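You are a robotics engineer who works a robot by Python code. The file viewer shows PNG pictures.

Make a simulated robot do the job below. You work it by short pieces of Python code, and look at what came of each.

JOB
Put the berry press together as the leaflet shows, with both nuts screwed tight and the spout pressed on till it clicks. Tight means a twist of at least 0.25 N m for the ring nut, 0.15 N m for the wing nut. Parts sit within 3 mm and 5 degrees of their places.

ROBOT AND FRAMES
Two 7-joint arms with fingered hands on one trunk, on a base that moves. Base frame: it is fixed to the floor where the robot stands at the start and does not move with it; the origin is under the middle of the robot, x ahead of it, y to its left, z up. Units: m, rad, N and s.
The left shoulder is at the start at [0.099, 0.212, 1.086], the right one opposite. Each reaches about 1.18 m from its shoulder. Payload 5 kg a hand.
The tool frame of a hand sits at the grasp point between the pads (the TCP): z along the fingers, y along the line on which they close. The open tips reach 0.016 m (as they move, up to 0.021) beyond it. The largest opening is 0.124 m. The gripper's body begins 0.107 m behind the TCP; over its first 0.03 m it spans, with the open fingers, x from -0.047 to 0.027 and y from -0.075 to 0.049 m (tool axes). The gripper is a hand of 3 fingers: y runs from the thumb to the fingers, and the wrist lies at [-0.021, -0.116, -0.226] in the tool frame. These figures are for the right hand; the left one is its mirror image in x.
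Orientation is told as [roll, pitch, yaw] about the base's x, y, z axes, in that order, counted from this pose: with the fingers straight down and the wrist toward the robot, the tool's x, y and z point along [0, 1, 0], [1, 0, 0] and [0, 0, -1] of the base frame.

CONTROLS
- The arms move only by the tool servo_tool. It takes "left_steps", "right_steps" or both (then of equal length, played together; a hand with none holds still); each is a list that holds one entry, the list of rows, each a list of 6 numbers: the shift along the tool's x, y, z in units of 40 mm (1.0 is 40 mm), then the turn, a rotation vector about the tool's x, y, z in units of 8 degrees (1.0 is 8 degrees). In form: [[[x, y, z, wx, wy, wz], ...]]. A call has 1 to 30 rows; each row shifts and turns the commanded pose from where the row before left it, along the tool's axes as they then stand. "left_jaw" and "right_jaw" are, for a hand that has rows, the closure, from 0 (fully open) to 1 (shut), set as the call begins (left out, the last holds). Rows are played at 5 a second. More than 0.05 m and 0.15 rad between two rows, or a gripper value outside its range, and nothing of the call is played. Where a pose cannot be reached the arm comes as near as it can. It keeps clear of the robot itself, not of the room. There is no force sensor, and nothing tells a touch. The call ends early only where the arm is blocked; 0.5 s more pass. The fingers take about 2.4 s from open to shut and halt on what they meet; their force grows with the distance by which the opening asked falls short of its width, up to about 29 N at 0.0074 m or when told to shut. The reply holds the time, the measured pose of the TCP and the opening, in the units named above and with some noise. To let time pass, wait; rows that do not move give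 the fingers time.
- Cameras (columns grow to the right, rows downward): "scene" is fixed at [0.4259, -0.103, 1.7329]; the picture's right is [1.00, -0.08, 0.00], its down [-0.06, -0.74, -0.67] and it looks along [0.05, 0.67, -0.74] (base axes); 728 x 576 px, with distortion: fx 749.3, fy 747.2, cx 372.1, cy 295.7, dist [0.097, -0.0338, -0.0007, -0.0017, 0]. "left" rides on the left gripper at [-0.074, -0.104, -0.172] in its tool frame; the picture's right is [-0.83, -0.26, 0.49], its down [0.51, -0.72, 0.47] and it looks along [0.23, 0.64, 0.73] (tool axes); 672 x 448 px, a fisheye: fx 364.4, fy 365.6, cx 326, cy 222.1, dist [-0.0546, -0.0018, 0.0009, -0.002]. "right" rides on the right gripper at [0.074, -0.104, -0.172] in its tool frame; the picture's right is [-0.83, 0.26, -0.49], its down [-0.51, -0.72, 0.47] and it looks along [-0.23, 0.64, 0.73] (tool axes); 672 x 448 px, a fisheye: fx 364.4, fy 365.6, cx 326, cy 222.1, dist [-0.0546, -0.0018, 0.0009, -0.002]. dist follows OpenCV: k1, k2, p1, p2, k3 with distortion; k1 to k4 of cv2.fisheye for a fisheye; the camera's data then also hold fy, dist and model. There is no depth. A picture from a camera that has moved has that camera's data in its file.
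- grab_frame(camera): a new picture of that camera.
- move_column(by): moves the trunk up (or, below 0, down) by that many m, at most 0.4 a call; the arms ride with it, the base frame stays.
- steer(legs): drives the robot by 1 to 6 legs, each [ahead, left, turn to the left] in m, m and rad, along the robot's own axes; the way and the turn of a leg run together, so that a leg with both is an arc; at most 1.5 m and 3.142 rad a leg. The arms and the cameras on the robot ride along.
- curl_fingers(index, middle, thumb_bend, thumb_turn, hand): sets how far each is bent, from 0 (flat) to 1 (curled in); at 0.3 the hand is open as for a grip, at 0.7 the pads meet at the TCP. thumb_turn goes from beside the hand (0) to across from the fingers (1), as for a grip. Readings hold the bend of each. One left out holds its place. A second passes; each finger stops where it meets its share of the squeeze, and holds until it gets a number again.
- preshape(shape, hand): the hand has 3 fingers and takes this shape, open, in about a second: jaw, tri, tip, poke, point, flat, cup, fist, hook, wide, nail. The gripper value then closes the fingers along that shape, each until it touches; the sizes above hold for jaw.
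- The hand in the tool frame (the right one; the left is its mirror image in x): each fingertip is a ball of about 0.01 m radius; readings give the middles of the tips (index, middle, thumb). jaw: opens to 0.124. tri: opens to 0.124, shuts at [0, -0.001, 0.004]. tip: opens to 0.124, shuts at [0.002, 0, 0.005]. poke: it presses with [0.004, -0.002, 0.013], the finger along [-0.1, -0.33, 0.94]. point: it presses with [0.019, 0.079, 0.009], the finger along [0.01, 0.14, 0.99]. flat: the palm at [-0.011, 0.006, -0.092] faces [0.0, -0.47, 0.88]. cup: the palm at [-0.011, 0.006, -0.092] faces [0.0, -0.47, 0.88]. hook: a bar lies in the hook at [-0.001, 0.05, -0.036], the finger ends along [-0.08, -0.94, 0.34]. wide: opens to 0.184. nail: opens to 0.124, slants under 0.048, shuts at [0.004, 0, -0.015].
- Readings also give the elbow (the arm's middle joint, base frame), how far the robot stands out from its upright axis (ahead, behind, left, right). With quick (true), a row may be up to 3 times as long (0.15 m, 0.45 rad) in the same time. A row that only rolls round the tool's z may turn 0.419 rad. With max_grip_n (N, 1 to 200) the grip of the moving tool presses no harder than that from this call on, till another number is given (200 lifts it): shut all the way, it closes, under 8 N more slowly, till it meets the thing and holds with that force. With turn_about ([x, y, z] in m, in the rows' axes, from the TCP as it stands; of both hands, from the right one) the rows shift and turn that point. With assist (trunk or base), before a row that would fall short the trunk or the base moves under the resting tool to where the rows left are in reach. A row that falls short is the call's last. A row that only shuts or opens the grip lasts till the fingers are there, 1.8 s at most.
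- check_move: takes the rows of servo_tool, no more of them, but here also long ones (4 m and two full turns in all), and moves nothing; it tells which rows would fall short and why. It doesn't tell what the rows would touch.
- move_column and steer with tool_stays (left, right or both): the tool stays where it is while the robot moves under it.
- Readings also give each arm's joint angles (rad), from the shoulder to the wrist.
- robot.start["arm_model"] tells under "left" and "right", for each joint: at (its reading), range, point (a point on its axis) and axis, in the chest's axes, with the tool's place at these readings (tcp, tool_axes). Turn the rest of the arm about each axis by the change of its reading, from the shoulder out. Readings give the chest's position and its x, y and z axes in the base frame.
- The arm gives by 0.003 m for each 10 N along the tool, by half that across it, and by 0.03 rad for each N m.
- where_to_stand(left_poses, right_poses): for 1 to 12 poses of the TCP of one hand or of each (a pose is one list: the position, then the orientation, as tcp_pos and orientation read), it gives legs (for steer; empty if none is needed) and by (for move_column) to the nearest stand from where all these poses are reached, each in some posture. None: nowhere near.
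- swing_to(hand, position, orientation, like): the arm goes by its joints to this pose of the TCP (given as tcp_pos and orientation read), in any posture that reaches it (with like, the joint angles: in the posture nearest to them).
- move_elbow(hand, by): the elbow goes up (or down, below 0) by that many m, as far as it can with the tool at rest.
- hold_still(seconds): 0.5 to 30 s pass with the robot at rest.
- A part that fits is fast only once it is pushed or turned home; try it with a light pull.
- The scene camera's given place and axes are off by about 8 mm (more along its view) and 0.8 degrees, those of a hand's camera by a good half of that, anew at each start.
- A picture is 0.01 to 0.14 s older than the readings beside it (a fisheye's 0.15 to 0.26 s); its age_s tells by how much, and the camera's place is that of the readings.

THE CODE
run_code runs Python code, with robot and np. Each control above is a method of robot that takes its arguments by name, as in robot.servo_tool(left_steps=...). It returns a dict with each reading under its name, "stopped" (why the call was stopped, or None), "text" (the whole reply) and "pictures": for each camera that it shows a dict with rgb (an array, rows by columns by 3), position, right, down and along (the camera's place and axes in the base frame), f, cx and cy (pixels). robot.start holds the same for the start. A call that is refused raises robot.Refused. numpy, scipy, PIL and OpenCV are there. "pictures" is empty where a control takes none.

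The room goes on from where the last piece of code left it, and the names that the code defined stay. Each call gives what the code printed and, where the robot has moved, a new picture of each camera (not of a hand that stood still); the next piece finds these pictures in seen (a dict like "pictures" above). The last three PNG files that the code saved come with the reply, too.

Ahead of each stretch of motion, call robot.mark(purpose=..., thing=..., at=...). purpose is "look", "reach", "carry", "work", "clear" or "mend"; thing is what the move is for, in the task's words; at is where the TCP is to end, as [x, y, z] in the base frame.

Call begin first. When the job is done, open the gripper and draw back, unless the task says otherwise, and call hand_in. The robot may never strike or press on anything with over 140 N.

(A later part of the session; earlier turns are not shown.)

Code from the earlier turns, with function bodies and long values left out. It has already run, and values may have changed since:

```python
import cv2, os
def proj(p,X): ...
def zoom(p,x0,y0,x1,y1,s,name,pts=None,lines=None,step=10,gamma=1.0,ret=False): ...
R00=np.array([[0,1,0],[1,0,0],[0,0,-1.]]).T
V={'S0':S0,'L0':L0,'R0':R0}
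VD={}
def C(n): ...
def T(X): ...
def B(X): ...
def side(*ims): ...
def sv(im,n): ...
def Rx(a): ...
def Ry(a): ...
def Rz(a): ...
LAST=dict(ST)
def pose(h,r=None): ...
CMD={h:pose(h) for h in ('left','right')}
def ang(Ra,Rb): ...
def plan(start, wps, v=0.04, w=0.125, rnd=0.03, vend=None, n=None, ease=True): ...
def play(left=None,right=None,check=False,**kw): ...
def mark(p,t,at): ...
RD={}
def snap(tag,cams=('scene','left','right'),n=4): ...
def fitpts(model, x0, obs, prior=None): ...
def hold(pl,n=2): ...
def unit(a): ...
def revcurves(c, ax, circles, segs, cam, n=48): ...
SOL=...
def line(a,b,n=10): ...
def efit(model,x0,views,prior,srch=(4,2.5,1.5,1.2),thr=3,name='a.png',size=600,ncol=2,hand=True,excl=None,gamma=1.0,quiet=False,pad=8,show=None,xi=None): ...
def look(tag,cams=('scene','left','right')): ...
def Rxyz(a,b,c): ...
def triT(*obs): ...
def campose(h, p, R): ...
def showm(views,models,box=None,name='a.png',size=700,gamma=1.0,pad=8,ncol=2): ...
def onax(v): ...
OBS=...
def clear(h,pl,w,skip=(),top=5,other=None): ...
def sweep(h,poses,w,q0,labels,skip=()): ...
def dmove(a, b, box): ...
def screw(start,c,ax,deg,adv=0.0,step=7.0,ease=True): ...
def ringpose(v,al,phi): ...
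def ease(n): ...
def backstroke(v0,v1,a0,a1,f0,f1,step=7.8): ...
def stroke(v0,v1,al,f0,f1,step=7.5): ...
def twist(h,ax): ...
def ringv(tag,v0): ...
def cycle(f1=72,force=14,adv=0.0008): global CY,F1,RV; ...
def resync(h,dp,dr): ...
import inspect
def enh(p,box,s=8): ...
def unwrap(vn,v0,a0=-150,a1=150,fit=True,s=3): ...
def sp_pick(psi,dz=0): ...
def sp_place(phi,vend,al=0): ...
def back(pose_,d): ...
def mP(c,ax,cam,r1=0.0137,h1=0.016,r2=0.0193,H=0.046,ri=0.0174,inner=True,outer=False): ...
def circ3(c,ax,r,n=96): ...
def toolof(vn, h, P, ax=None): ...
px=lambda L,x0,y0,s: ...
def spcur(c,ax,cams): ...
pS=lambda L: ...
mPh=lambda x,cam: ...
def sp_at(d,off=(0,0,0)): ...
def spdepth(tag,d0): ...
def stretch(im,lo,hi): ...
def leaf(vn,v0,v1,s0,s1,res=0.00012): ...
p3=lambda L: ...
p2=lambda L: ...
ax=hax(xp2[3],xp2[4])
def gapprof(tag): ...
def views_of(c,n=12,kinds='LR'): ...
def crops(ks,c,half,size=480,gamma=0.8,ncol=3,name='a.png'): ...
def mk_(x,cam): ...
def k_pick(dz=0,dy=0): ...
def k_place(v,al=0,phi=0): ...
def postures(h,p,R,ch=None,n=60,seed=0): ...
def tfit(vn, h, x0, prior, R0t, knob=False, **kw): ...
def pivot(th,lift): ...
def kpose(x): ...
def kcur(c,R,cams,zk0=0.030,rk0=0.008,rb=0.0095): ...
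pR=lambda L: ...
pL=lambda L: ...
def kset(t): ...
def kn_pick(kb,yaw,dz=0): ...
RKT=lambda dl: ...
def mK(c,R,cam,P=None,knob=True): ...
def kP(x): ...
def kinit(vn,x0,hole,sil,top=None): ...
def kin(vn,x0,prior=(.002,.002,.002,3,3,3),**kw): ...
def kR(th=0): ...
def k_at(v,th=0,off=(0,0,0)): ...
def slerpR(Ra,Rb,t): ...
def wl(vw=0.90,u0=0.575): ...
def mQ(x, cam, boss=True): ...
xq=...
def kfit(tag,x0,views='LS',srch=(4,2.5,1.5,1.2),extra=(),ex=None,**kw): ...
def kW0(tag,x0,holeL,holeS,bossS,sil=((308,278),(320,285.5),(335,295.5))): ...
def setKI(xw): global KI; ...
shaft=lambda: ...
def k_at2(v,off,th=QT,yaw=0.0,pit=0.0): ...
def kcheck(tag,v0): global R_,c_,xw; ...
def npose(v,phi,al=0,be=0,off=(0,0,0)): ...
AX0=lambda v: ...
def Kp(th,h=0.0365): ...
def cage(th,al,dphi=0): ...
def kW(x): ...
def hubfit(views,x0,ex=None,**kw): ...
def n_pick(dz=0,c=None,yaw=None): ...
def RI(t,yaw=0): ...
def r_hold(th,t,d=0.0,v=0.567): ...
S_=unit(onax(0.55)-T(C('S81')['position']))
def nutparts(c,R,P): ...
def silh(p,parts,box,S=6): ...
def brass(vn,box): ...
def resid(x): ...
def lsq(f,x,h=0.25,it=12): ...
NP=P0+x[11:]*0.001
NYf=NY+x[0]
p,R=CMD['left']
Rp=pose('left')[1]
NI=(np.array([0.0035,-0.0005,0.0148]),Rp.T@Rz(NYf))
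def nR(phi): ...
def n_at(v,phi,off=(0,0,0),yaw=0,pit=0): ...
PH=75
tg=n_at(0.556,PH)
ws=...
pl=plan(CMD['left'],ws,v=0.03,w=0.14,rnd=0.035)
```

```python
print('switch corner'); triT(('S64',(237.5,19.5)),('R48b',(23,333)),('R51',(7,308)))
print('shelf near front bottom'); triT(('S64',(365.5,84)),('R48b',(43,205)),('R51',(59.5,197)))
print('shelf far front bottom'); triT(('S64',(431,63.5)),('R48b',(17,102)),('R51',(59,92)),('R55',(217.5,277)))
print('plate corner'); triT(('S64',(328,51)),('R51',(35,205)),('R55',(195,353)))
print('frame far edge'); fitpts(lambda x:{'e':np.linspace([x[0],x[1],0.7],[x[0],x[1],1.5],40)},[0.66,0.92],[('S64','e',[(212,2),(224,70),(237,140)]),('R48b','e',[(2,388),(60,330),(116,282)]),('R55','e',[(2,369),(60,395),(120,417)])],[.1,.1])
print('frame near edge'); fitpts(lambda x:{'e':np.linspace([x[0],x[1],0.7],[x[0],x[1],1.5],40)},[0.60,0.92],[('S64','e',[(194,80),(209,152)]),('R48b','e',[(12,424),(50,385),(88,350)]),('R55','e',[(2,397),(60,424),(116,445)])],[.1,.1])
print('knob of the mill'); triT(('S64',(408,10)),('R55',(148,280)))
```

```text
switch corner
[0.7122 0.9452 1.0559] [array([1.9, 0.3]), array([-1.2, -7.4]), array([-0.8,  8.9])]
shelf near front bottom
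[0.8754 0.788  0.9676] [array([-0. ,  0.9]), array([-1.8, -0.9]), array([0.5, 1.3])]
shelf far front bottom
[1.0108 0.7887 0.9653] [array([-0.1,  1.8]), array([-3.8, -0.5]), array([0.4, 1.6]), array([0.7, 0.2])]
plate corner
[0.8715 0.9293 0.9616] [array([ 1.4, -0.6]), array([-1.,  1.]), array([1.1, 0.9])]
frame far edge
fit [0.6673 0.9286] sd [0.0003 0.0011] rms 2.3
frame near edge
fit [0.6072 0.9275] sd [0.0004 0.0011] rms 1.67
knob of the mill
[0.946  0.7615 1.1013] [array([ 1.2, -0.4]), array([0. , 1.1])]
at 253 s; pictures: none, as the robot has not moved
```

```python
def boxd(P,lo,hi): return np.linalg.norm(np.maximum(np.maximum(np.array(lo)-P,P-np.array(hi)),0),axis=1)
def shelfd(P): return np.minimum(np.minimum(boxd(P,[0.87,0.785,0.96],[1.015,0.95,0.98]),boxd(P,[0.895,0.78,1.08],[1.0,0.95,1.4])),boxd(P,[0.925,0.735,1.08],[0.97,0.8,1.2]))
import re
for f in (clear,sweep):
    s=inspect.getsource(f).replace('0.575-P','0.60-P').replace('0.90-P','0.924-P')
    s=s.replace("np.linalg.norm(np.maximum(np.maximum(np.array([0.855,0.78,0.96])-P,P-[1.02,0.9,1.25]),0),axis=1)","shelfd(P)"); exec(s)
clear('left',pl,0.004,top=6)
mark('carry','wing nut',tg[0])
play(left=hold(pl,2))
print(LAST['left_fingertips'])
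look('86',('left','scene'))
sv(side(zoom(V['L86'],285,270,385,360,7,0,ret=True,gamma=0.7),zoom(V['S86'],365,145,420,200,12,0,ret=True,gamma=0.8)),'b.png')
```

```text
clear(26 rows): ['stud 13mm thumb@25', 'crank 17mm middle@25', 'block3 22mm index@0', 'hub 25mm thumb@25', 'carm 28mm middle@25', 'block1 30mm index@0'] joint margin 0.43 j 6
left t= 258.5 p [0.7984 0.57   0.9714] rpy [-80.1   74.71   9.77] w 0.0037 q [ 1.36  1.   -0.93  1.29  2.1  -1.25  1.47] elb [0.31 0.84 1.11]
   err mm [-0.8 -0.8 -1.2] deg [ 0.11 -0.27  0.05]
[[-0.0095, 0.0084, 0.0046], [0.0162, 0.0116, 0.0049], [-0.0001, -0.0152, 0.004]]
L86 pts 21 edges 285 shift(table) mm [-1.2 -4.1  1.8] rot mrad [ 3.4 -3.4 -2.8] med 0.48
at 259 s; pictures: scene, left, b.png
```

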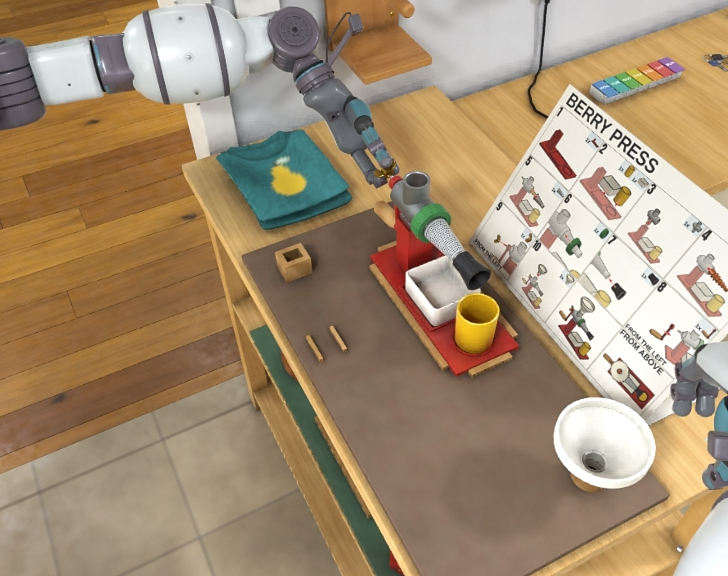

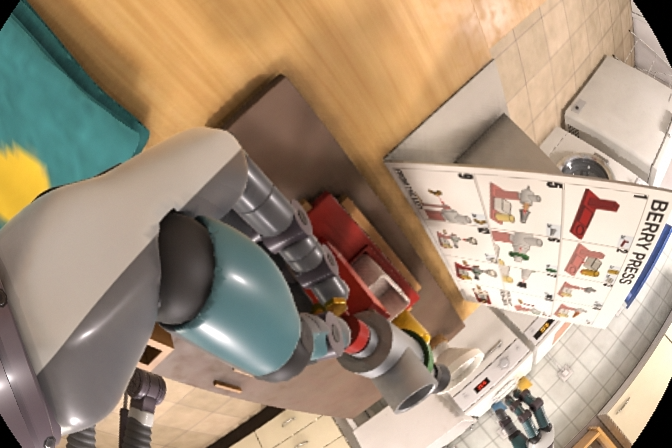

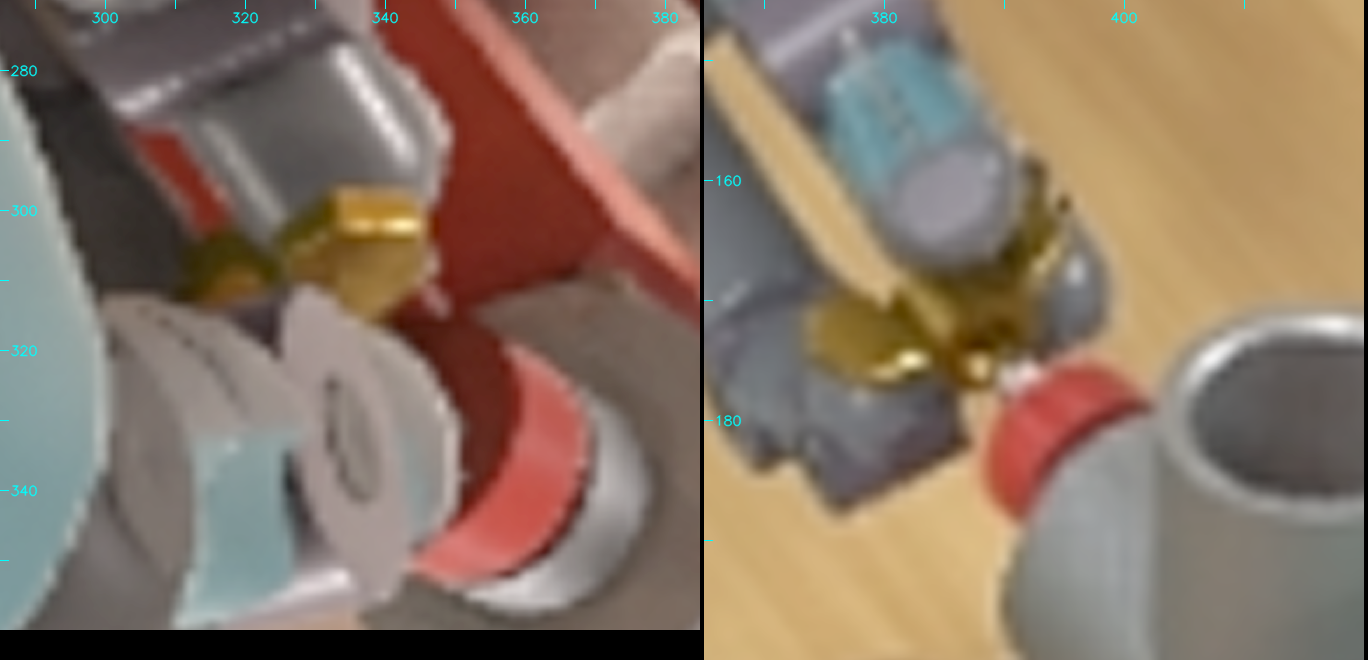

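```python
res=[]; N0=onax(0.55); RF=RI(35); R0_=CMD['right'][1]; base=np.degrees(ang(RF,R0_))
for u_ in (0.67,0.70,0.73):
  for v_ in (0.44,0.48,0.52):
    for z_ in (0.92,0.95,0.98,1.01,1.04):
      for t in (0,15,30,45):
        for yw in (-30,-15,0,15,30):
          for ro in (-25,0,25,50,75,100,125):
            ps=(np.array([u_,v_,z_]),RI(t,yw)@Rz(ro)); q=campose('right',*ps); cam=T(q['position']); uv=proj(q,B(np.array([onax(0.565),onax(0.525)]))); d=unit(N0-cam)
            if cam[2]>0.90 and uv[:,1].max()<415 and uv[:,1].min()>50 and uv[:,0].min()>60 and (uv[:,0].max()<285 or (uv[:,0].max()<335 and uv[:,1].max()<190) or (uv[:,0].max()<400 and uv[:,1].max()<120)):
                a1=np.degrees(np.arccos(d@S_)); a2=np.degrees(np.arccos(d[1])); det=np.degrees(ang(ps[1],RF)+ang(ps[1],R0_))-base
                if 50<a2<85: res.append((round(min(a1,55)-0.25*det-150*np.linalg.norm(N0-cam),1),u_,v_,z_,t,yw,ro,cam.round(2).tolist(),uv.round().tolist(),round(a1),round(a2),round(det),round(np.linalg.norm(N0-cam),2)))
for r_ in sorted(res,key=lambda x:-x[0])[:14]: print([float(a) if isinstance(a,np.floating) else a for a in r_])
```

```text
[-1.9, 0.73, 0.52, 1.01, 15, -15, 100, [0.52, 0.48, 0.97], [[278.0, 237.0], [267.0, 286.0]], 59, 75, 58, 0.28]
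[-2.8, 0.73, 0.52, 1.04, 15, -15, 100, [0.52, 0.48, 1.0], [[242.0, 228.0], [229.0, 276.0]], 54, 76, 58, 0.28]
[-3.2, 0.73, 0.52, 1.01, 0, 15, 100, [0.59, 0.38, 0.92], [[245.0, 275.0], [238.0, 318.0]], 55, 52, 70, 0.27]
[-3.5, 0.73, 0.52, 1.01, 30, 0, 125, [0.52, 0.47, 0.99], [[271.0, 268.0], [282.0, 316.0]], 55, 75, 60, 0.29]
[-3.6, 0.73, 0.52, 1.01, 0, 0, 100, [0.56, 0.43, 0.92], [[254.0, 250.0], [243.0, 296.0]], 60, 63, 70, 0.27]
[-3.8, 0.73, 0.52, 1.04, 0, -15, 100, [0.54, 0.47, 0.95], [[229.0, 210.0], [211.0, 260.0]], 61, 74, 74, 0.27]
[-3.8, 0.73, 0.52, 1.04, 0, 0, 100, [0.56, 0.43, 0.95], [[219.0, 235.0], [204.0, 282.0]], 54, 63, 70, 0.27]
[-4.0, 0.73, 0.52, 1.01, 15, 0, 100, [0.54, 0.43, 0.97], [[272.0, 262.0], [262.0, 307.0]], 52, 64, 53, 0.28]
[-4.2, 0.73, 0.48, 1.04, 15, -30, 100, [0.52, 0.49, 1.0], [[260.0, 154.0], [247.0, 203.0]], 57, 79, 66, 0.28]
[-4.2, 0.73, 0.52, 1.01, 15, 15, 125, [0.55, 0.42, 0.94], [[253.0, 294.0], [265.0, 340.0]], 56, 63, 70, 0.28]
[-4.4, 0.73, 0.52, 1.01, 0, -15, 100, [0.54, 0.47, 0.92], [[265.0, 225.0], [249.0, 274.0]], 66, 74, 74, 0.27]
[-4.8, 0.73, 0.52, 1.04, 0, -30, 100, [0.53, 0.53, 0.95], [[240.0, 186.0], [219.0, 237.0]], 68, 85, 81, 0.26]
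[-4.9, 0.73, 0.52, 1.04, 0, 30, 125, [0.6, 0.39, 0.92], [[195.0, 325.0], [210.0, 369.0]], 56, 52, 87, 0.25]
[-5.2, 0.73, 0.52, 1.04, 15, 0, 125, [0.53, 0.47, 0.97], [[211.0, 274.0], [220.0, 325.0]], 58, 74, 76, 0.28]
at 259 s; pictures: none, as the robot has not moved
```

```python
OBSV=(np.array([0.712,0.505,1.01]),RI(15,-12)@Rz(100))
q=campose('right',*OBSV); print(T(q['position']).round(3),proj(q,B(np.array([onax(0.565),onax(0.525),onax(0.58)+[0,0,-0.085]]))).round())
p0=CMD['right']
w1=(np.array([0.72,0.16,1.07]),slerpR(p0[1],OBSV[1],0.45)); w2=(np.array([0.68,0.42,1.03]),slerpR(p0[1],OBSV[1],0.9))
plr=plan(p0,[w1,w2,OBSV],v=[0.045,0.045,0.03],rnd=0.04)
clear('right',plr,0.05,top=6)
for ph in (75,30,0): clear('right',[OBSV],0.046,top=2,other=n_at(0.535,ph))
r=play(right=plr,check=True)
```

```text
[0.506 0.453 0.968] [[279. 233.]
 [269. 277.]
 [191. 194.]]
clear(16 rows): ['hous 54mm index@14', 'neck 56mm middle@13', 'hub 58mm index@15', 'arm 59mm index@15', 'ring 63mm thumb@14', 'carm 64mm index@15'] joint margin 0.31 j 4
clear(1 rows): ['arm 52mm index@0', 'hous 54mm index@0'] joint margin 0.56 j 2
clear(1 rows): ['arm 37mm index@0', 'hous 54mm index@0'] joint margin 0.56 j 2
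clear(1 rows): ['arm 39mm index@0', 'hous 54mm index@0'] joint margin 0.56 j 2
every row is in reach
right fingertips at the last pose, as now bent (base frame): [[0.456, 0.784, 1.009], [0.463, 0.781, 1.032], [0.468, 0.702, 1.003]]
at 259 s; pictures: scene
```

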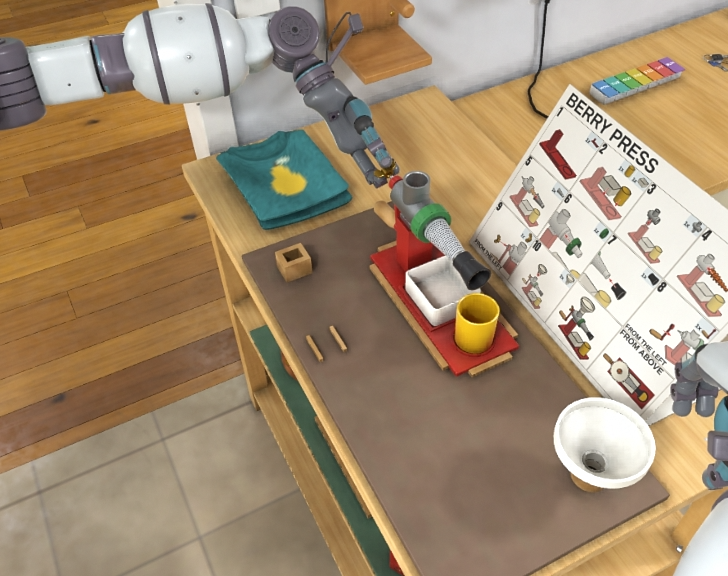

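```python
mark('reach','crank',OBSV[0])
play(right=hold(plr,2),right_jaw=0.63)
look('87')
sv(side(zoom(V['R87'],235,205,315,305,7,0,ret=True,gamma=0.7),zoom(V['L87'],295,280,375,360,5,0,ret=True,gamma=0.7),zoom(V['S87'],370,155,410,195,11,0,ret=True,gamma=0.8)),'b.png')
```

```text
right t= 262.3 p [0.7119 0.5052 1.0104] rpy [-74.43  -9.97  75.32] w 0.0446 q [ 1.66  0.16 -1.66  1.87 -0.26 -1.3   0.3 ] elb [ 0.51 -0.01  1.1 ]
   err mm [-0.1  0.2  0.4] deg [ 0.39  0.26 -0.01]
L87 pts 21 edges 283 shift(table) mm [-1.  -3.1  1.2] rot mrad [ 4.6 -2.9 -2.5] med 0.44
R87 pts 3 edges 137 shift(table) mm [-0.7 -0.8 -1.4] rot mrad [1.5 1.2 0.2] med 0.29
at 262 s; pictures: scene, right, b.png
```

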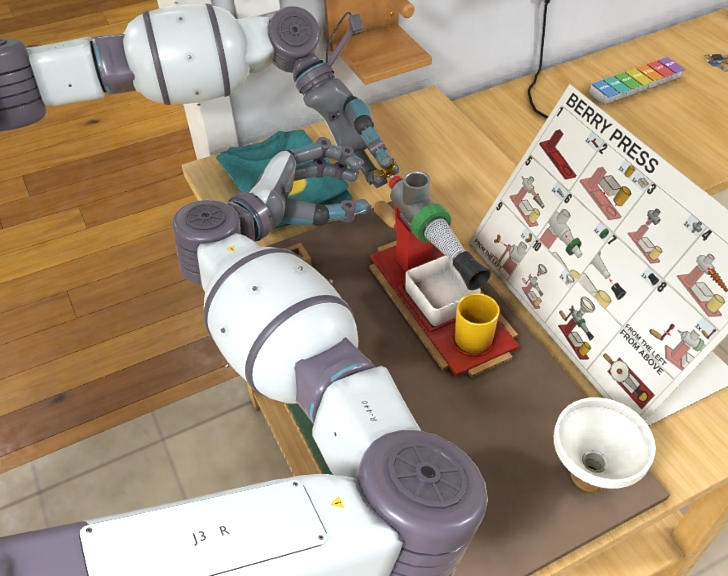

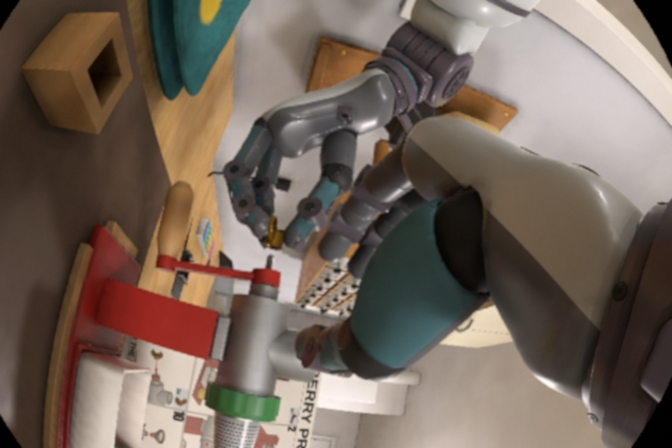

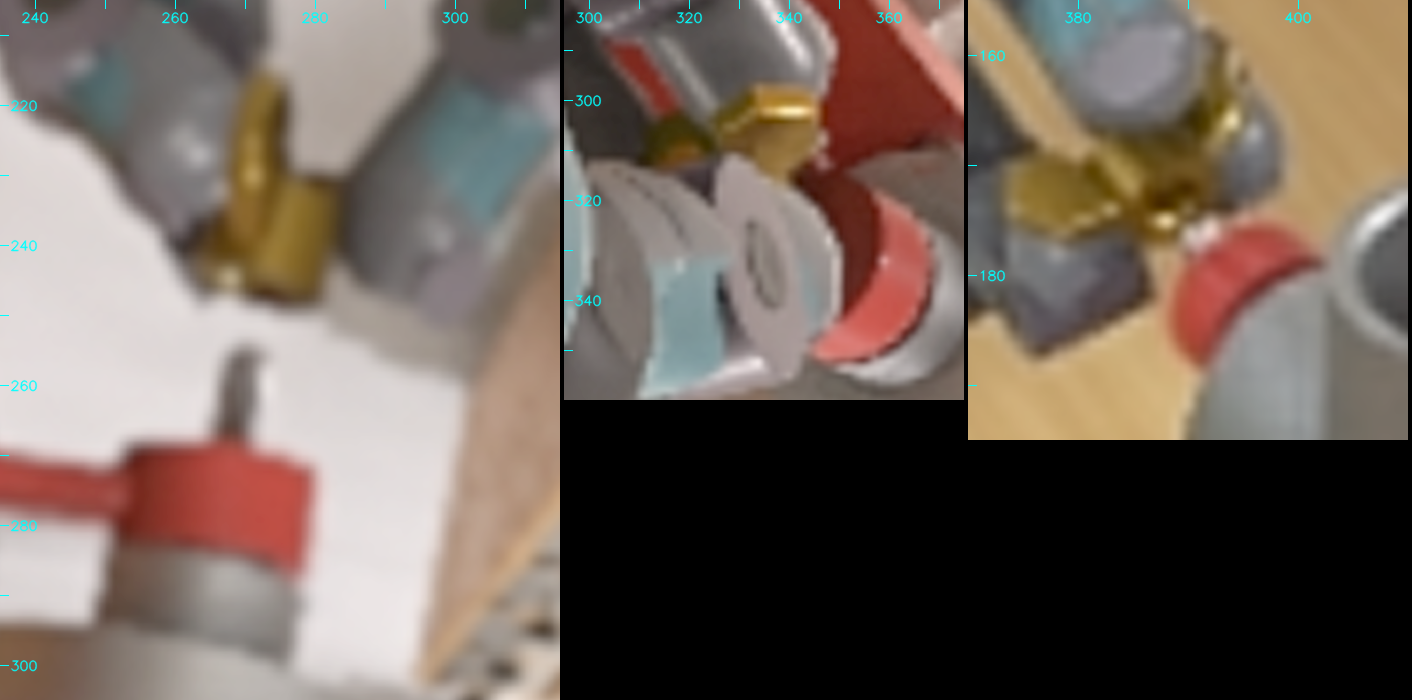

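```python
def wingpts(P,s):
    poly=np.array(P[3:]).reshape(-1,2); return np.array([[s*a,y,h] for y in (-P[2]/2,P[2]/2) for a,h in poly])
def mN(c,R,cam,P=None,n=5):
    P=NP if P is None else P; c=np.array(c,float); z=R[:,2]; cl=R.T@(cam-c); r,H,t=P[:3]; poly=np.array(P[3:]).reshape(-1,2); k=len(poly)
    cur=revcurves(c,z,[(0,r),(H,r),(H if cl[2]>0 else 0,0.0028)],[(0,r,H,r+1e-6)],cam,n=32); sol=[(c,z,[(0,r),(H,r)])]
    for s in (1,-1):
        for i in range(1,k):
            a,b=poly[i],poly[(i+1)%k]; e=b-a; nrm=np.array([-e[1]*s,0,e[0]]); mid=np.array([s*(a[0]+b[0])/2,0,(a[1]+b[1])/2]); vis=(cl-mid)@nrm>0
            y=np.sign(cl[1])*t/2*(-1 if vis else 1); cur.append(c+line((s*a[0],y,a[1]),(s*b[0],y,b[1]),n)@R.T)
        sol.append((c+R@[s*0.0125,-t/2,0.012],R[:,1],[(-3e-4,0.0062),(t+3e-4,0.0062)]))
    return cur,sol
for vn in ('L82','L83'): VD.pop(vn,None)
p3,R3=pose('left',RD['L83']); c83=p3+R3@[0.003,-0.001,0.0155]
x83=efit(lambda x,cam:mN(x[:3],Rz(x[3]),cam),np.r_[c83,NYf],['L83'],[.003,.003,.0005,3],srch=(4,3,2,1.5),hand=False,excl={'L83':[(0,329,400,448),(0,0,300,448)]},name=None)
xN=efit(lambda x,cam:mN(x[:3],Rz(x[3]),cam,x[4:]),np.r_[x83,NP],['L83'],np.r_[.001,.001,.0003,1,.0003,.0005,.0003,[.0007]*12],srch=(2,1.5,1.2),hand=False,excl={'L83':[(0,329,400,448),(0,0,300,448)]},name='b.png',gamma=0.6)
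NP=xN[4:]
def nW(x): return np.array(x[:3]),Rxyz(x[3],0,x[5])@nR(x[4])
def fsol(vn,h='left'):
    p,R=pose(h,RD[vn]); tp=np.array(RD[vn][h+'_fingertips']); out=[]
    for t_,d in zip(tp,([0,0.4,-0.92],[0,0.5,-0.87],[0,-0.55,-0.83])): out.append((p+R@t_,R@unit(np.array(d)),[(-0.0098,0.003),(-0.007,0.0072),(-0.003,0.0095),(0,0.01),(0.03,0.012),(0.06,0.016)]))
    return out
def nfit(tag,x0,views='RSL',prior=(.002,.002,.002,3,3,3),srch=(3,2,1.5,1.2),ex=None,**kw):
    e={'L'+tag:[(0,313,331,448),(0,317,400,448)]}; e.update(ex or {})
    return efit(lambda x,cam:(lambda cs:(cs[0],cs[1]+fsol('L'+tag)+[SOL['hub'],SOL['hous']]))(mN(*nW(x),cam)),x0,[k+tag for k in views],prior,srch=srch,hand=False,excl=e,size=480,ncol=3,gamma=0.7,**kw)
xn=nfit('87',np.r_[AX0(0.5525),0,PH,0],srch=(4,3,2,1.5,1.2))
print('nut rel axis',((xn[:3]-onax(xn[1]))*1000).round(1))
```

```text
efit [  0.6843   0.5932   0.8374 -11.3125] 
  sd [0.0002 0.0004 0.0005 1.2405] n {'L83': 84} med 0.46
efit [  0.6842   0.5931   0.8374 -11.2838   0.0081   0.0112   0.0035   0.0065   0.0032   0.0065   0.0127   0.0124   0.0201   0.0179   0.0172   0.0185   0.012
   0.014    0.0054] 
  sd [0.0002 0.0003 0.0003 0.8765 0.0001 0.0004 0.0003 0.0007 0.0007 0.0007 0.0007 0.0006 0.0006 0.0006 0.0006 0.0006 0.0007 0.0007 0.0007] n {'L83': 82} med 0.21
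efit [ 0.7989  0.5522  0.9724 -1.7836 71.2656 11.0904] 
  sd [0.0003 0.0002 0.0003 1.2584 1.0084 1.3932] n {'R87': 80, 'S87': 87, 'L87': 34} med 0.33
nut rel axis [3.4 0.  0.6]
at 262 s; pictures: b.png, a.png
```

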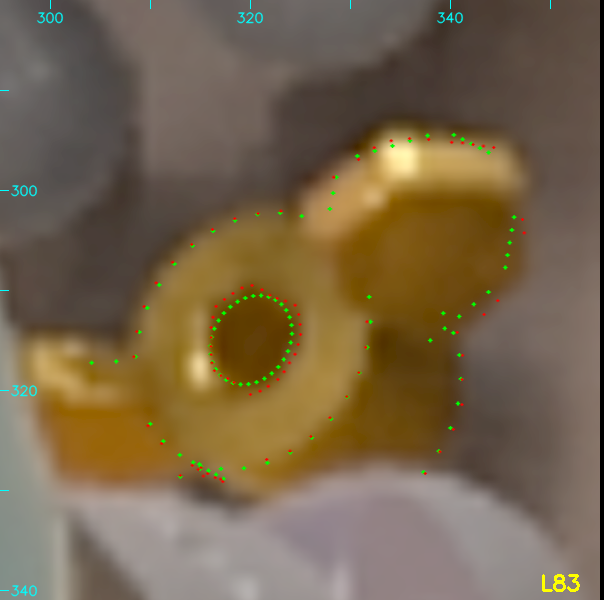

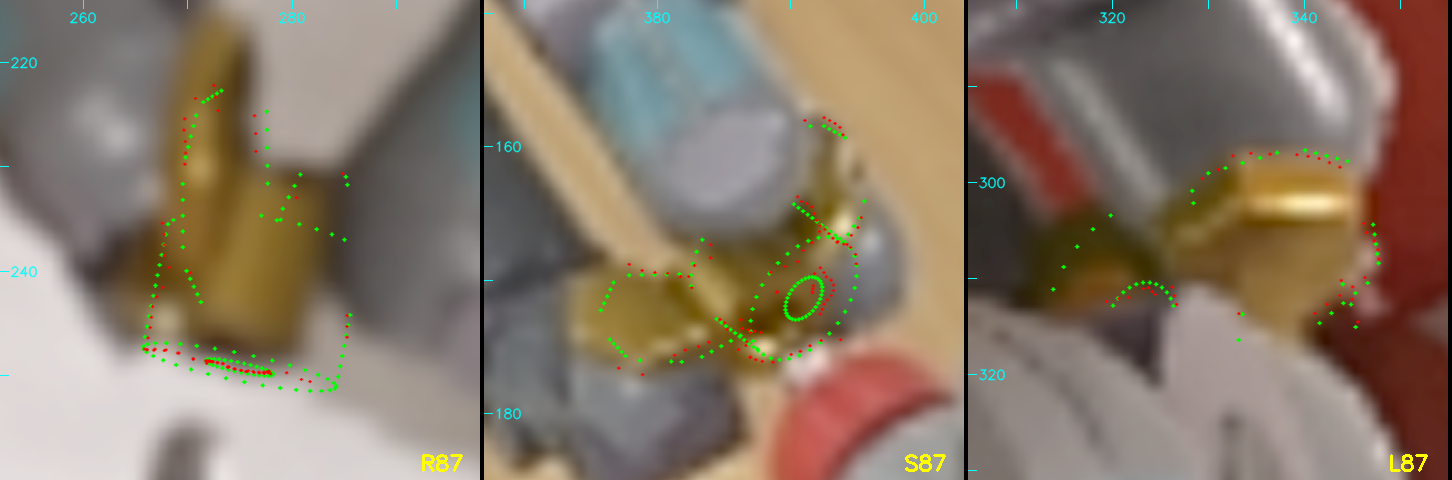

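```python
import inspect
x0=np.r_[AX0(0.554),0,75,0]
cam=T(C('R87')['position'])
showm(['R87','S87','L87'],[lambda cam:mN(*nW(x0),cam), lambda cam:mQ(xq,cam)],size=640,ncol=3,gamma=0.7,name='a.png',pad=12)
crops(['R87','S87','L87'],AX0(0.55),0.03,size=640,name='b.png',gamma=0.7)
```

```text
R87 origin [239. 215.] scale 9
S87 origin [372. 155.] scale 17
L87 origin [279. 269.] scale 6
at 262 s; pictures: a.png, b.png
```

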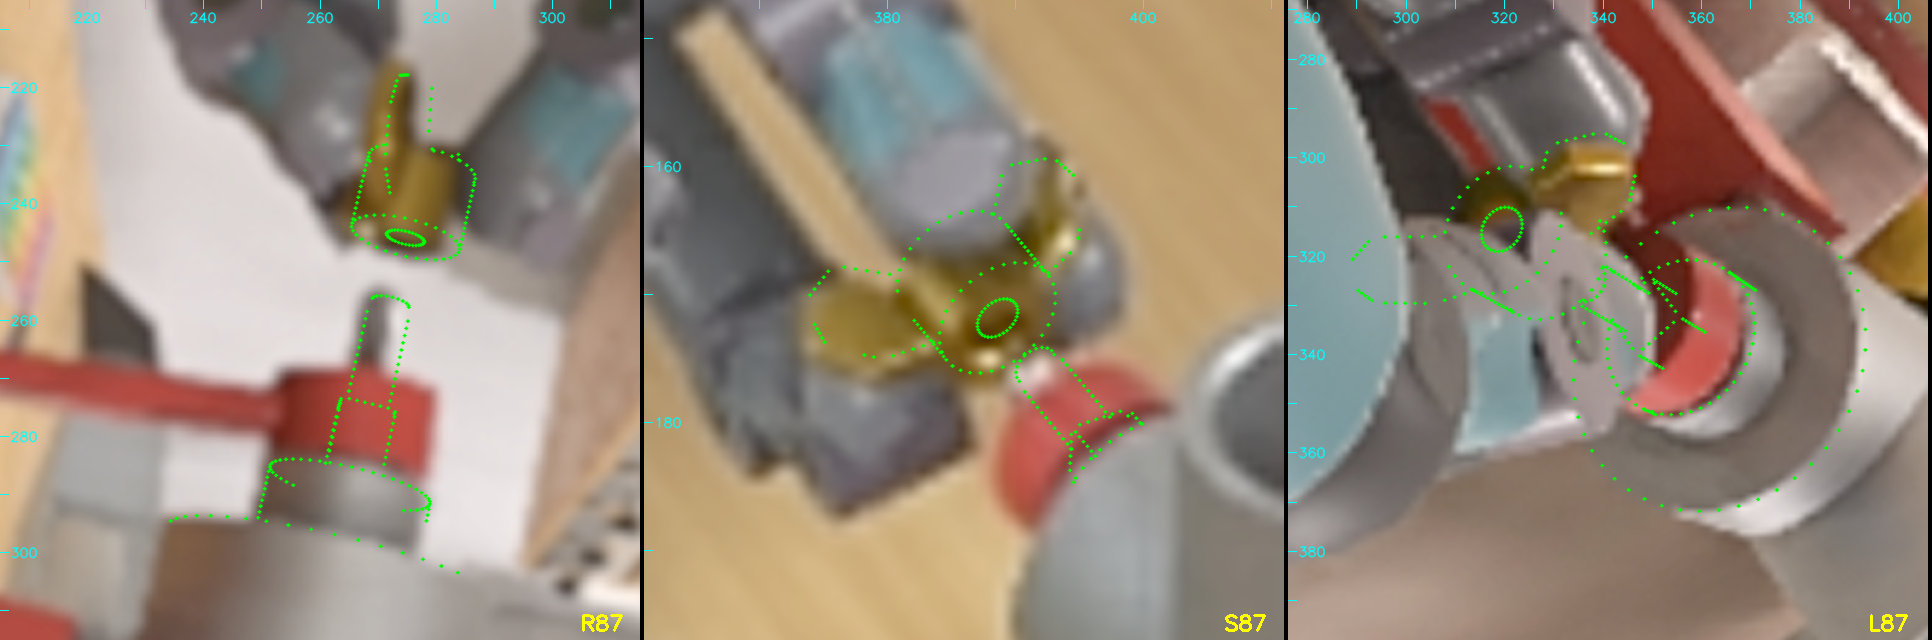

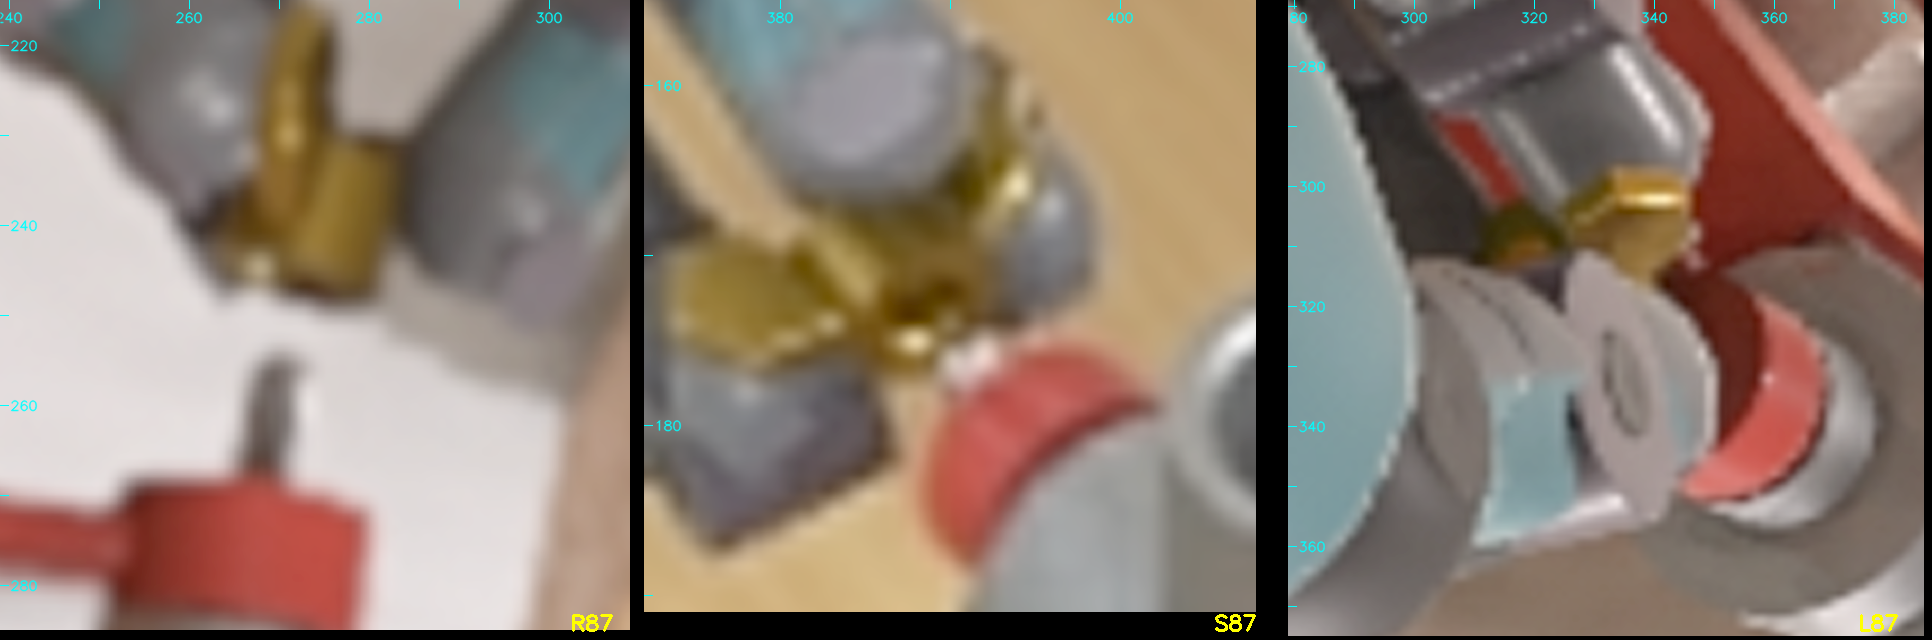

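```python
im=V['R87']['rgb'].astype(float)
for y in range(252,272,1): print(y,' '.join('%3d'%im[y,x].mean() for x in range(262,280)))
print('   ',' '.join('%3d'%x for x in range(262,280)))
a=zoom(V['R87'],255,225,295,275,18,0,ret=True,gamma=0.7); b=zoom(V['S87'],380,163,402,185,40,0,ret=True,gamma=0.8); c=zoom(V['L87'],300,290,350,330,18,0,ret=True,gamma=0.55)
H=900
pad=lambda i: np.pad(i,((0,H-i.shape[0]),(0,0),(0,0)))
sv(side(pad(a),pad(b)),'a.png'); sv(c,'b.png')
```

```text
252 204 204 203 203 204 205 205 203 203 204 205 206 204 201 198 196 193 190
253 203 203 202 202 204 204 200 193 189 191 196 201 203 201 200 198 196 194
254 202 202 202 203 203 196 183 165 156 162 176 189 197 199 198 197 196 196
255 203 202 203 203 197 178 152 126 117 127 147 170 188 197 198 197 197 196
256 203 204 204 202 186 155 115  88  85 100 127 159 182 195 197 197 197 196
257 204 204 205 200 176 136  93  71  77  97 136 172 191 197 198 197 197 197
258 204 206 206 198 166 121  84  72  79 104 153 193 203 199 198 197 197 196
259 207 207 208 197 157 108  77  74  81 105 162 207 210 201 198 197 197 197
260 209 210 211 196 149  94  70  72  80 103 163 211 214 203 198 198 197 198
261 212 213 213 194 143  85  64  70  76 100 159 209 214 203 200 199 198 199
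262 215 215 211 190 138  80  62  67  75  99 155 202 210 205 202 201 199 199
263 215 215 208 182 131  77  59  63  75 104 156 199 208 205 203 201 200 200
264 216 214 201 170 119  72  55  59  77 115 163 199 208 206 204 203 201 201
265 216 212 191 151 103  62  49  55  81 128 172 202 209 207 205 203 202 202
266 211 206 182 138  88  54  46  54  85 135 179 204 209 207 205 204 204 203
267 191 186 165 125  82  55  51  57  87 136 179 203 209 207 207 206 205 204
268 139 139 126 103  78  65  64  67  89 131 170 195 201 202 204 207 207 207
269  85  88  86  80  75  74  76  76  89 119 151 171 177 181 189 198 205 207
270  62  66  70  74  77  80  82  82  87 101 117 129 135 141 156 175 189 197
271  63  67  71  76  80  83  86  85  85  87  91  94  95 103 119 140 156 168
    262 263 264 265 266 267 268 269 270 271 272 273 274 275 276 277 278 279
at 262 s; pictures: a.png, b.png
```

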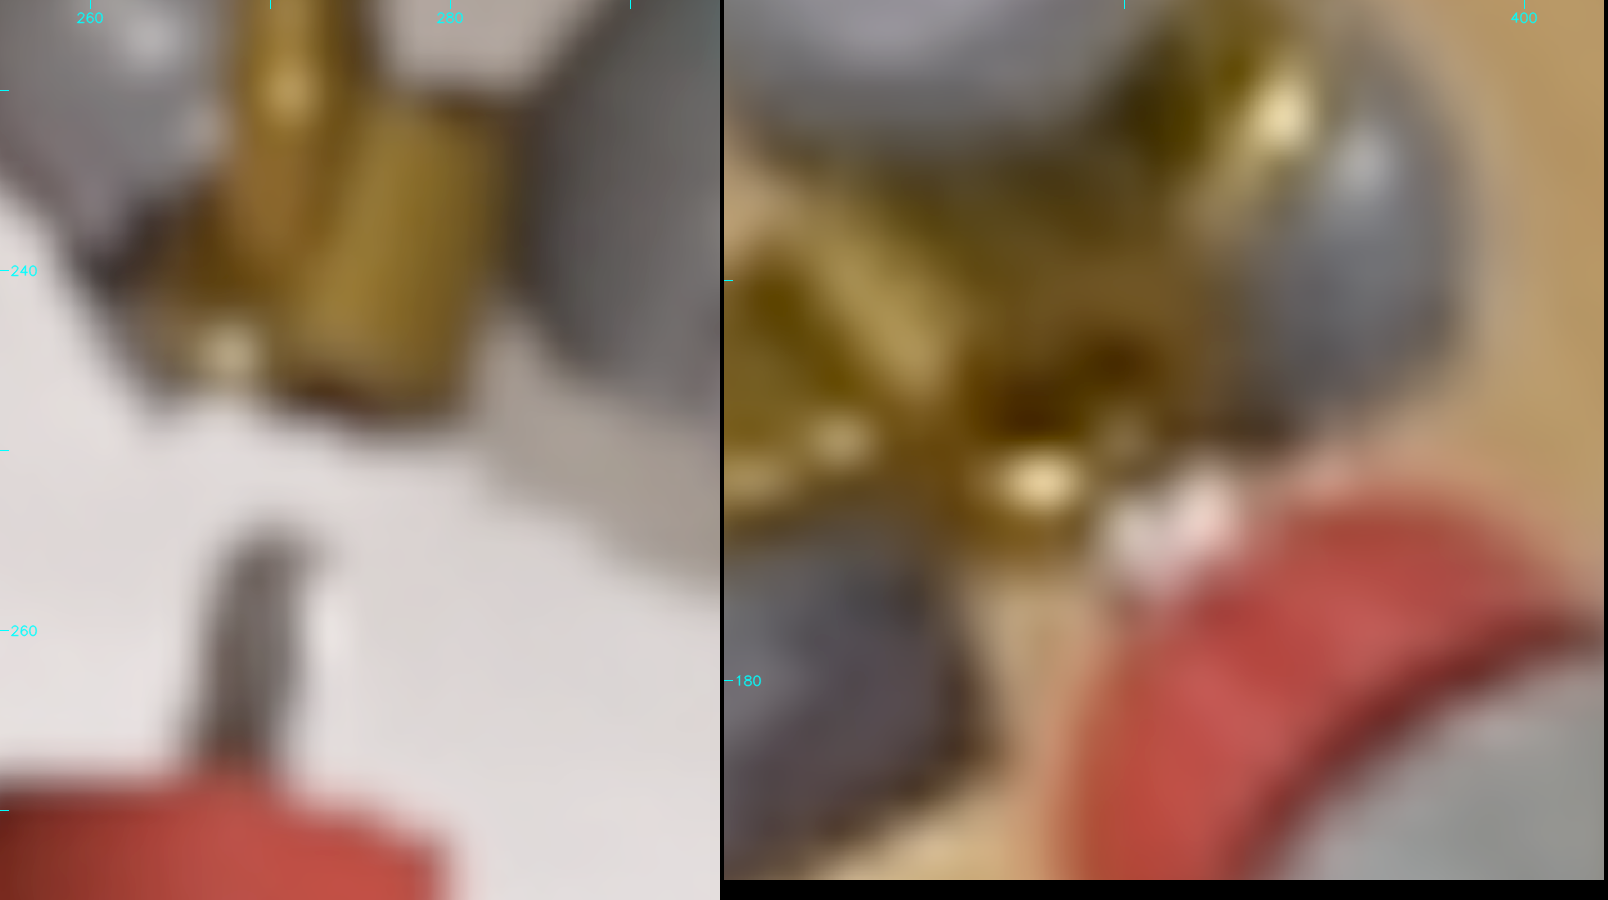

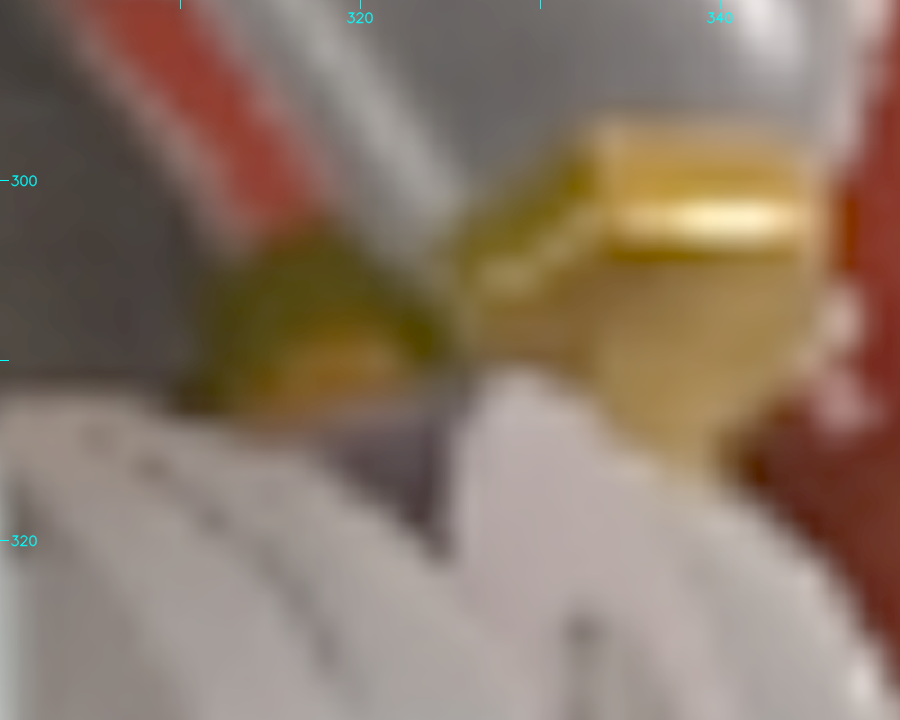

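```python
def nmodel(x):
    c,R=nW(x[:6]); z=R[:,2]; r,H,t=NP[:3]; m={}
    a=np.linspace(0,2*np.pi,61); cir=lambda rr,h: c+np.c_[rr*np.cos(a),rr*np.sin(a),h+0*a]@R.T
    m['base']=cir(r,0.0003); m['top']=cir(r,H); m['hole']=c[None]; m['thole']=cir(0.0028,H)
    for k in ('R87','S87','L87'):
        cam=T(C(k)['position']); s=unit(np.cross(z,cam-c))
        for sg in (1,-1): m[k+('+' if sg>0 else '-')]=np.array([c+sg*s*r,c+sg*s*r+z*H])
    poly=np.array(NP[3:]).reshape(-1,2)
    for s in (1,-1):
        for y in (1,0,-1):
            m['w%d_%d'%(s,y)]=c+np.array([[s*p[0],y*t/2,p[1]] for p in list(poly)+[poly[0]]])@R.T
    return m
m=nmodel(x0)
for k in m:
    if k[0]=='w' or k[-1] in '+-':
        for vn in ('R87','S87','L87'):
            if k[0]=='w' or k[:3]==vn: print(k,vn,proj(C(vn),B(m[k])).round(1).tolist())
print(nR(75))
for vn in ('R87','S87','L87'):
    p0=AX0(0.554); print(vn,[ (proj(C(vn),B(p0+d))-proj(C(vn),B(p0)))[0].round(2) for d in np.eye(3)*0.001])
```

```text
R87+ R87 [[283.9, 248.0], [286.6, 235.9]]
R87- R87 [[265.4, 243.6], [268.3, 231.5]]
S87+ S87 [[392.5, 168.5], [389.2, 164.4]]
S87- S87 [[384.6, 175.2], [381.3, 171.1]]
L87+ L87 [[335.7, 309.1], [326.6, 302.9]]
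L87- L87 [[321.7, 331.3], [312.0, 326.0]]
w1_1 R87 [[276.1, 239.6], [278.5, 229.3], [279.3, 218.3], [277.4, 218.4], [275.9, 223.9], [275.1, 233.5], [276.1, 239.6]]
w1_1 S87 [[383.8, 172.0], [381.0, 168.5], [375.7, 167.7], [373.6, 170.5], [374.7, 172.6], [379.1, 173.5], [383.8, 172.0]]
w1_1 L87 [[317.8, 325.6], [309.4, 320.9], [294.2, 321.1], [289.4, 326.4], [293.6, 329.4], [305.7, 329.5], [317.8, 325.6]]
w1_0 R87 [[274.1, 239.3], [276.5, 229.0], [277.3, 218.0], [275.4, 218.2], [273.9, 223.6], [273.1, 233.2], [274.1, 239.3]]
w1_0 S87 [[384.1, 172.7], [381.3, 169.3], [376.0, 168.4], [373.8, 171.2], [375.0, 173.3], [379.4, 174.3], [384.1, 172.7]]
w1_0 L87 [[317.1, 323.2], [308.8, 318.4], [293.6, 318.5], [288.9, 323.9], [293.0, 327.0], [305.1, 327.1], [317.1, 323.2]]
w1_-1 R87 [[272.1, 239.0], [274.5, 228.7], [275.3, 217.7], [273.4, 217.9], [271.8, 223.3], [271.1, 233.0], [272.1, 239.0]]
w1_-1 S87 [[384.3, 173.4], [381.6, 170.0], [376.2, 169.2], [374.1, 172.0], [375.3, 174.1], [379.6, 175.0], [384.3, 173.4]]
w1_-1 L87 [[316.5, 320.8], [308.2, 315.9], [293.0, 316.0], [288.3, 321.4], [292.5, 324.5], [304.5, 324.7], [316.5, 320.8]]
w-1_1 R87 [[278.6, 245.5], [280.9, 235.5], [283.7, 230.5], [283.9, 236.0], [282.8, 241.6], [280.5, 246.4], [278.6, 245.5]]
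w-1_1 S87 [[390.9, 167.8], [388.1, 164.4], [389.1, 159.9], [392.9, 159.3], [394.8, 160.9], [394.3, 164.7], [390.9, 167.8]]
w-1_1 L87 [[336.0, 316.4], [328.1, 311.3], [330.4, 302.4], [341.3, 299.8], [346.6, 302.4], [345.1, 309.7], [336.0, 316.4]]
w-1_0 R87 [[276.7, 245.2], [279.0, 235.2], [281.8, 230.3], [282.1, 235.7], [281.0, 241.3], [278.6, 246.1], [276.7, 245.2]]
w-1_0 S87 [[391.2, 168.6], [388.4, 165.2], [389.3, 160.7], [393.1, 160.0], [395.1, 161.7], [394.6, 165.4], [391.2, 168.6]]
w-1_0 L87 [[335.3, 314.0], [327.4, 308.8], [329.6, 299.9], [340.5, 297.2], [345.8, 299.9], [344.3, 307.3], [335.3, 314.0]]
w-1_-1 R87 [[274.8, 244.9], [277.1, 235.0], [279.9, 230.0], [280.2, 235.5], [279.1, 241.0], [276.8, 245.8], [274.8, 244.9]]
w-1_-1 S87 [[391.4, 169.3], [388.6, 165.9], [389.6, 161.5], [393.4, 160.8], [395.3, 162.4], [394.8, 166.2], [391.4, 169.3]]
w-1_-1 L87 [[334.5, 311.6], [326.7, 306.3], [328.9, 297.3], [339.7, 294.7], [345.0, 297.4], [343.5, 304.8], [334.5, 311.6]]
[[-0.96588905 -0.25880919  0.00872654]
 [ 0.00842919  0.00225859  0.99996192]
 [-0.25881905  0.96592583  0.        ]]
R87 [array([-0.09,  0.38]), array([ 0.25, -1.09]), array([1.15, 0.28])]
S87 [array([ 0.56, -0.2 ]), array([-0.3 , -0.36]), array([ 0. , -0.5])]
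L87 [array([ 1.22, -1.03]), array([-0.82, -0.48]), array([0.75, 1.16])]
at 262 s; pictures: none, as the robot has not moved
```

```python
from scipy.ndimage import map_coordinates
def prof(vn,v,zs,du=0,ch=None,avg=0.0015):
    p=C(vn); im=V[vn]['rgb'].astype(float); out=[]
    for dv in np.linspace(-avg,avg,5):
        uv=proj(p,B(np.array([AX0(v+dv)+[du,0,z] for z in zs])))
        out.append([map_coordinates(im[:,:,k],[uv[:,1],uv[:,0]],order=3,mode='nearest') for k in range(3)])
    return np.mean(out,0)
import matplotlib; matplotlib.use('Agg'); import matplotlib.pyplot as plt
zs=np.linspace(-0.018,0.018,145)
fig,ax=plt.subplots(5,1,figsize=(14,13))
for a_,v in zip(ax,(0.562,0.557,0.5405,0.536,0.510)):
    pr=prof('R87',v,zs)
    for k,cn in enumerate('rgb'): a_.plot(zs*1000,pr[k],cn)
    a_.plot(zs*1000,2*(pr[0]-pr[2]),'k'); a_.set_title(str(v)); a_.set_xticks(range(-18,19)); a_.grid()
plt.tight_layout(); plt.savefig('a.png',dpi=80)
```

```text
Traceback (most recent call last):
  File "code190", line 8, in <module>
    import matplotlib; matplotlib.use('Agg'); import matplotlib.pyplot as plt
    ^^^^^^^^^^^^^^^^^
ModuleNotFoundError: No module named 'matplotlib'
at 262 s; pictures: none, as the robot has not moved
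```

```python
zs=np.linspace(-0.016,0.016,129)
def plotp(prs,zs,name='a.png',W=1300,H=220):
    ims=[]
    for t,pr in prs:
        im=np.full((H,W,3),255,np.uint8); X=(zs-zs[0])/(zs[-1]-zs[0])*(W-1)
        for m in range(int(np.ceil(zs[0]*1000)),int(zs[-1]*1000)+1):
            x=int((m/1000-zs[0])/(zs[-1]-zs[0])*(W-1)); cv2.line(im,(x,0),(x,H),(200,200,200) if m else (0,0,0),1); cv2.putText(im,str(m),(x+2,H-4),0,0.4,(0,0,0),1)
        for y,c in ((pr[0],(255,0,0)),(pr[1],(0,160,0)),(pr[2],(0,0,255)),(2*(pr[0]-pr[2]),(0,0,0))):
            cv2.polylines(im,[(np.c_[X,H-1-y/255*(H-1)]*16).astype(np.int32)],False,c,1,cv2.LINE_AA,4)
        cv2.putText(im,str(t),(5,15),0,0.5,(0,0,0),1); ims.append(im)
    sv(np.vstack(ims),name)
plotp([(v,prof('R87',v,zs,avg=0.001)) for v in (0.562,0.558,0.5405,0.537,0.524,0.510)],zs)
```

```text
at 262 s; pictures: a.png
```

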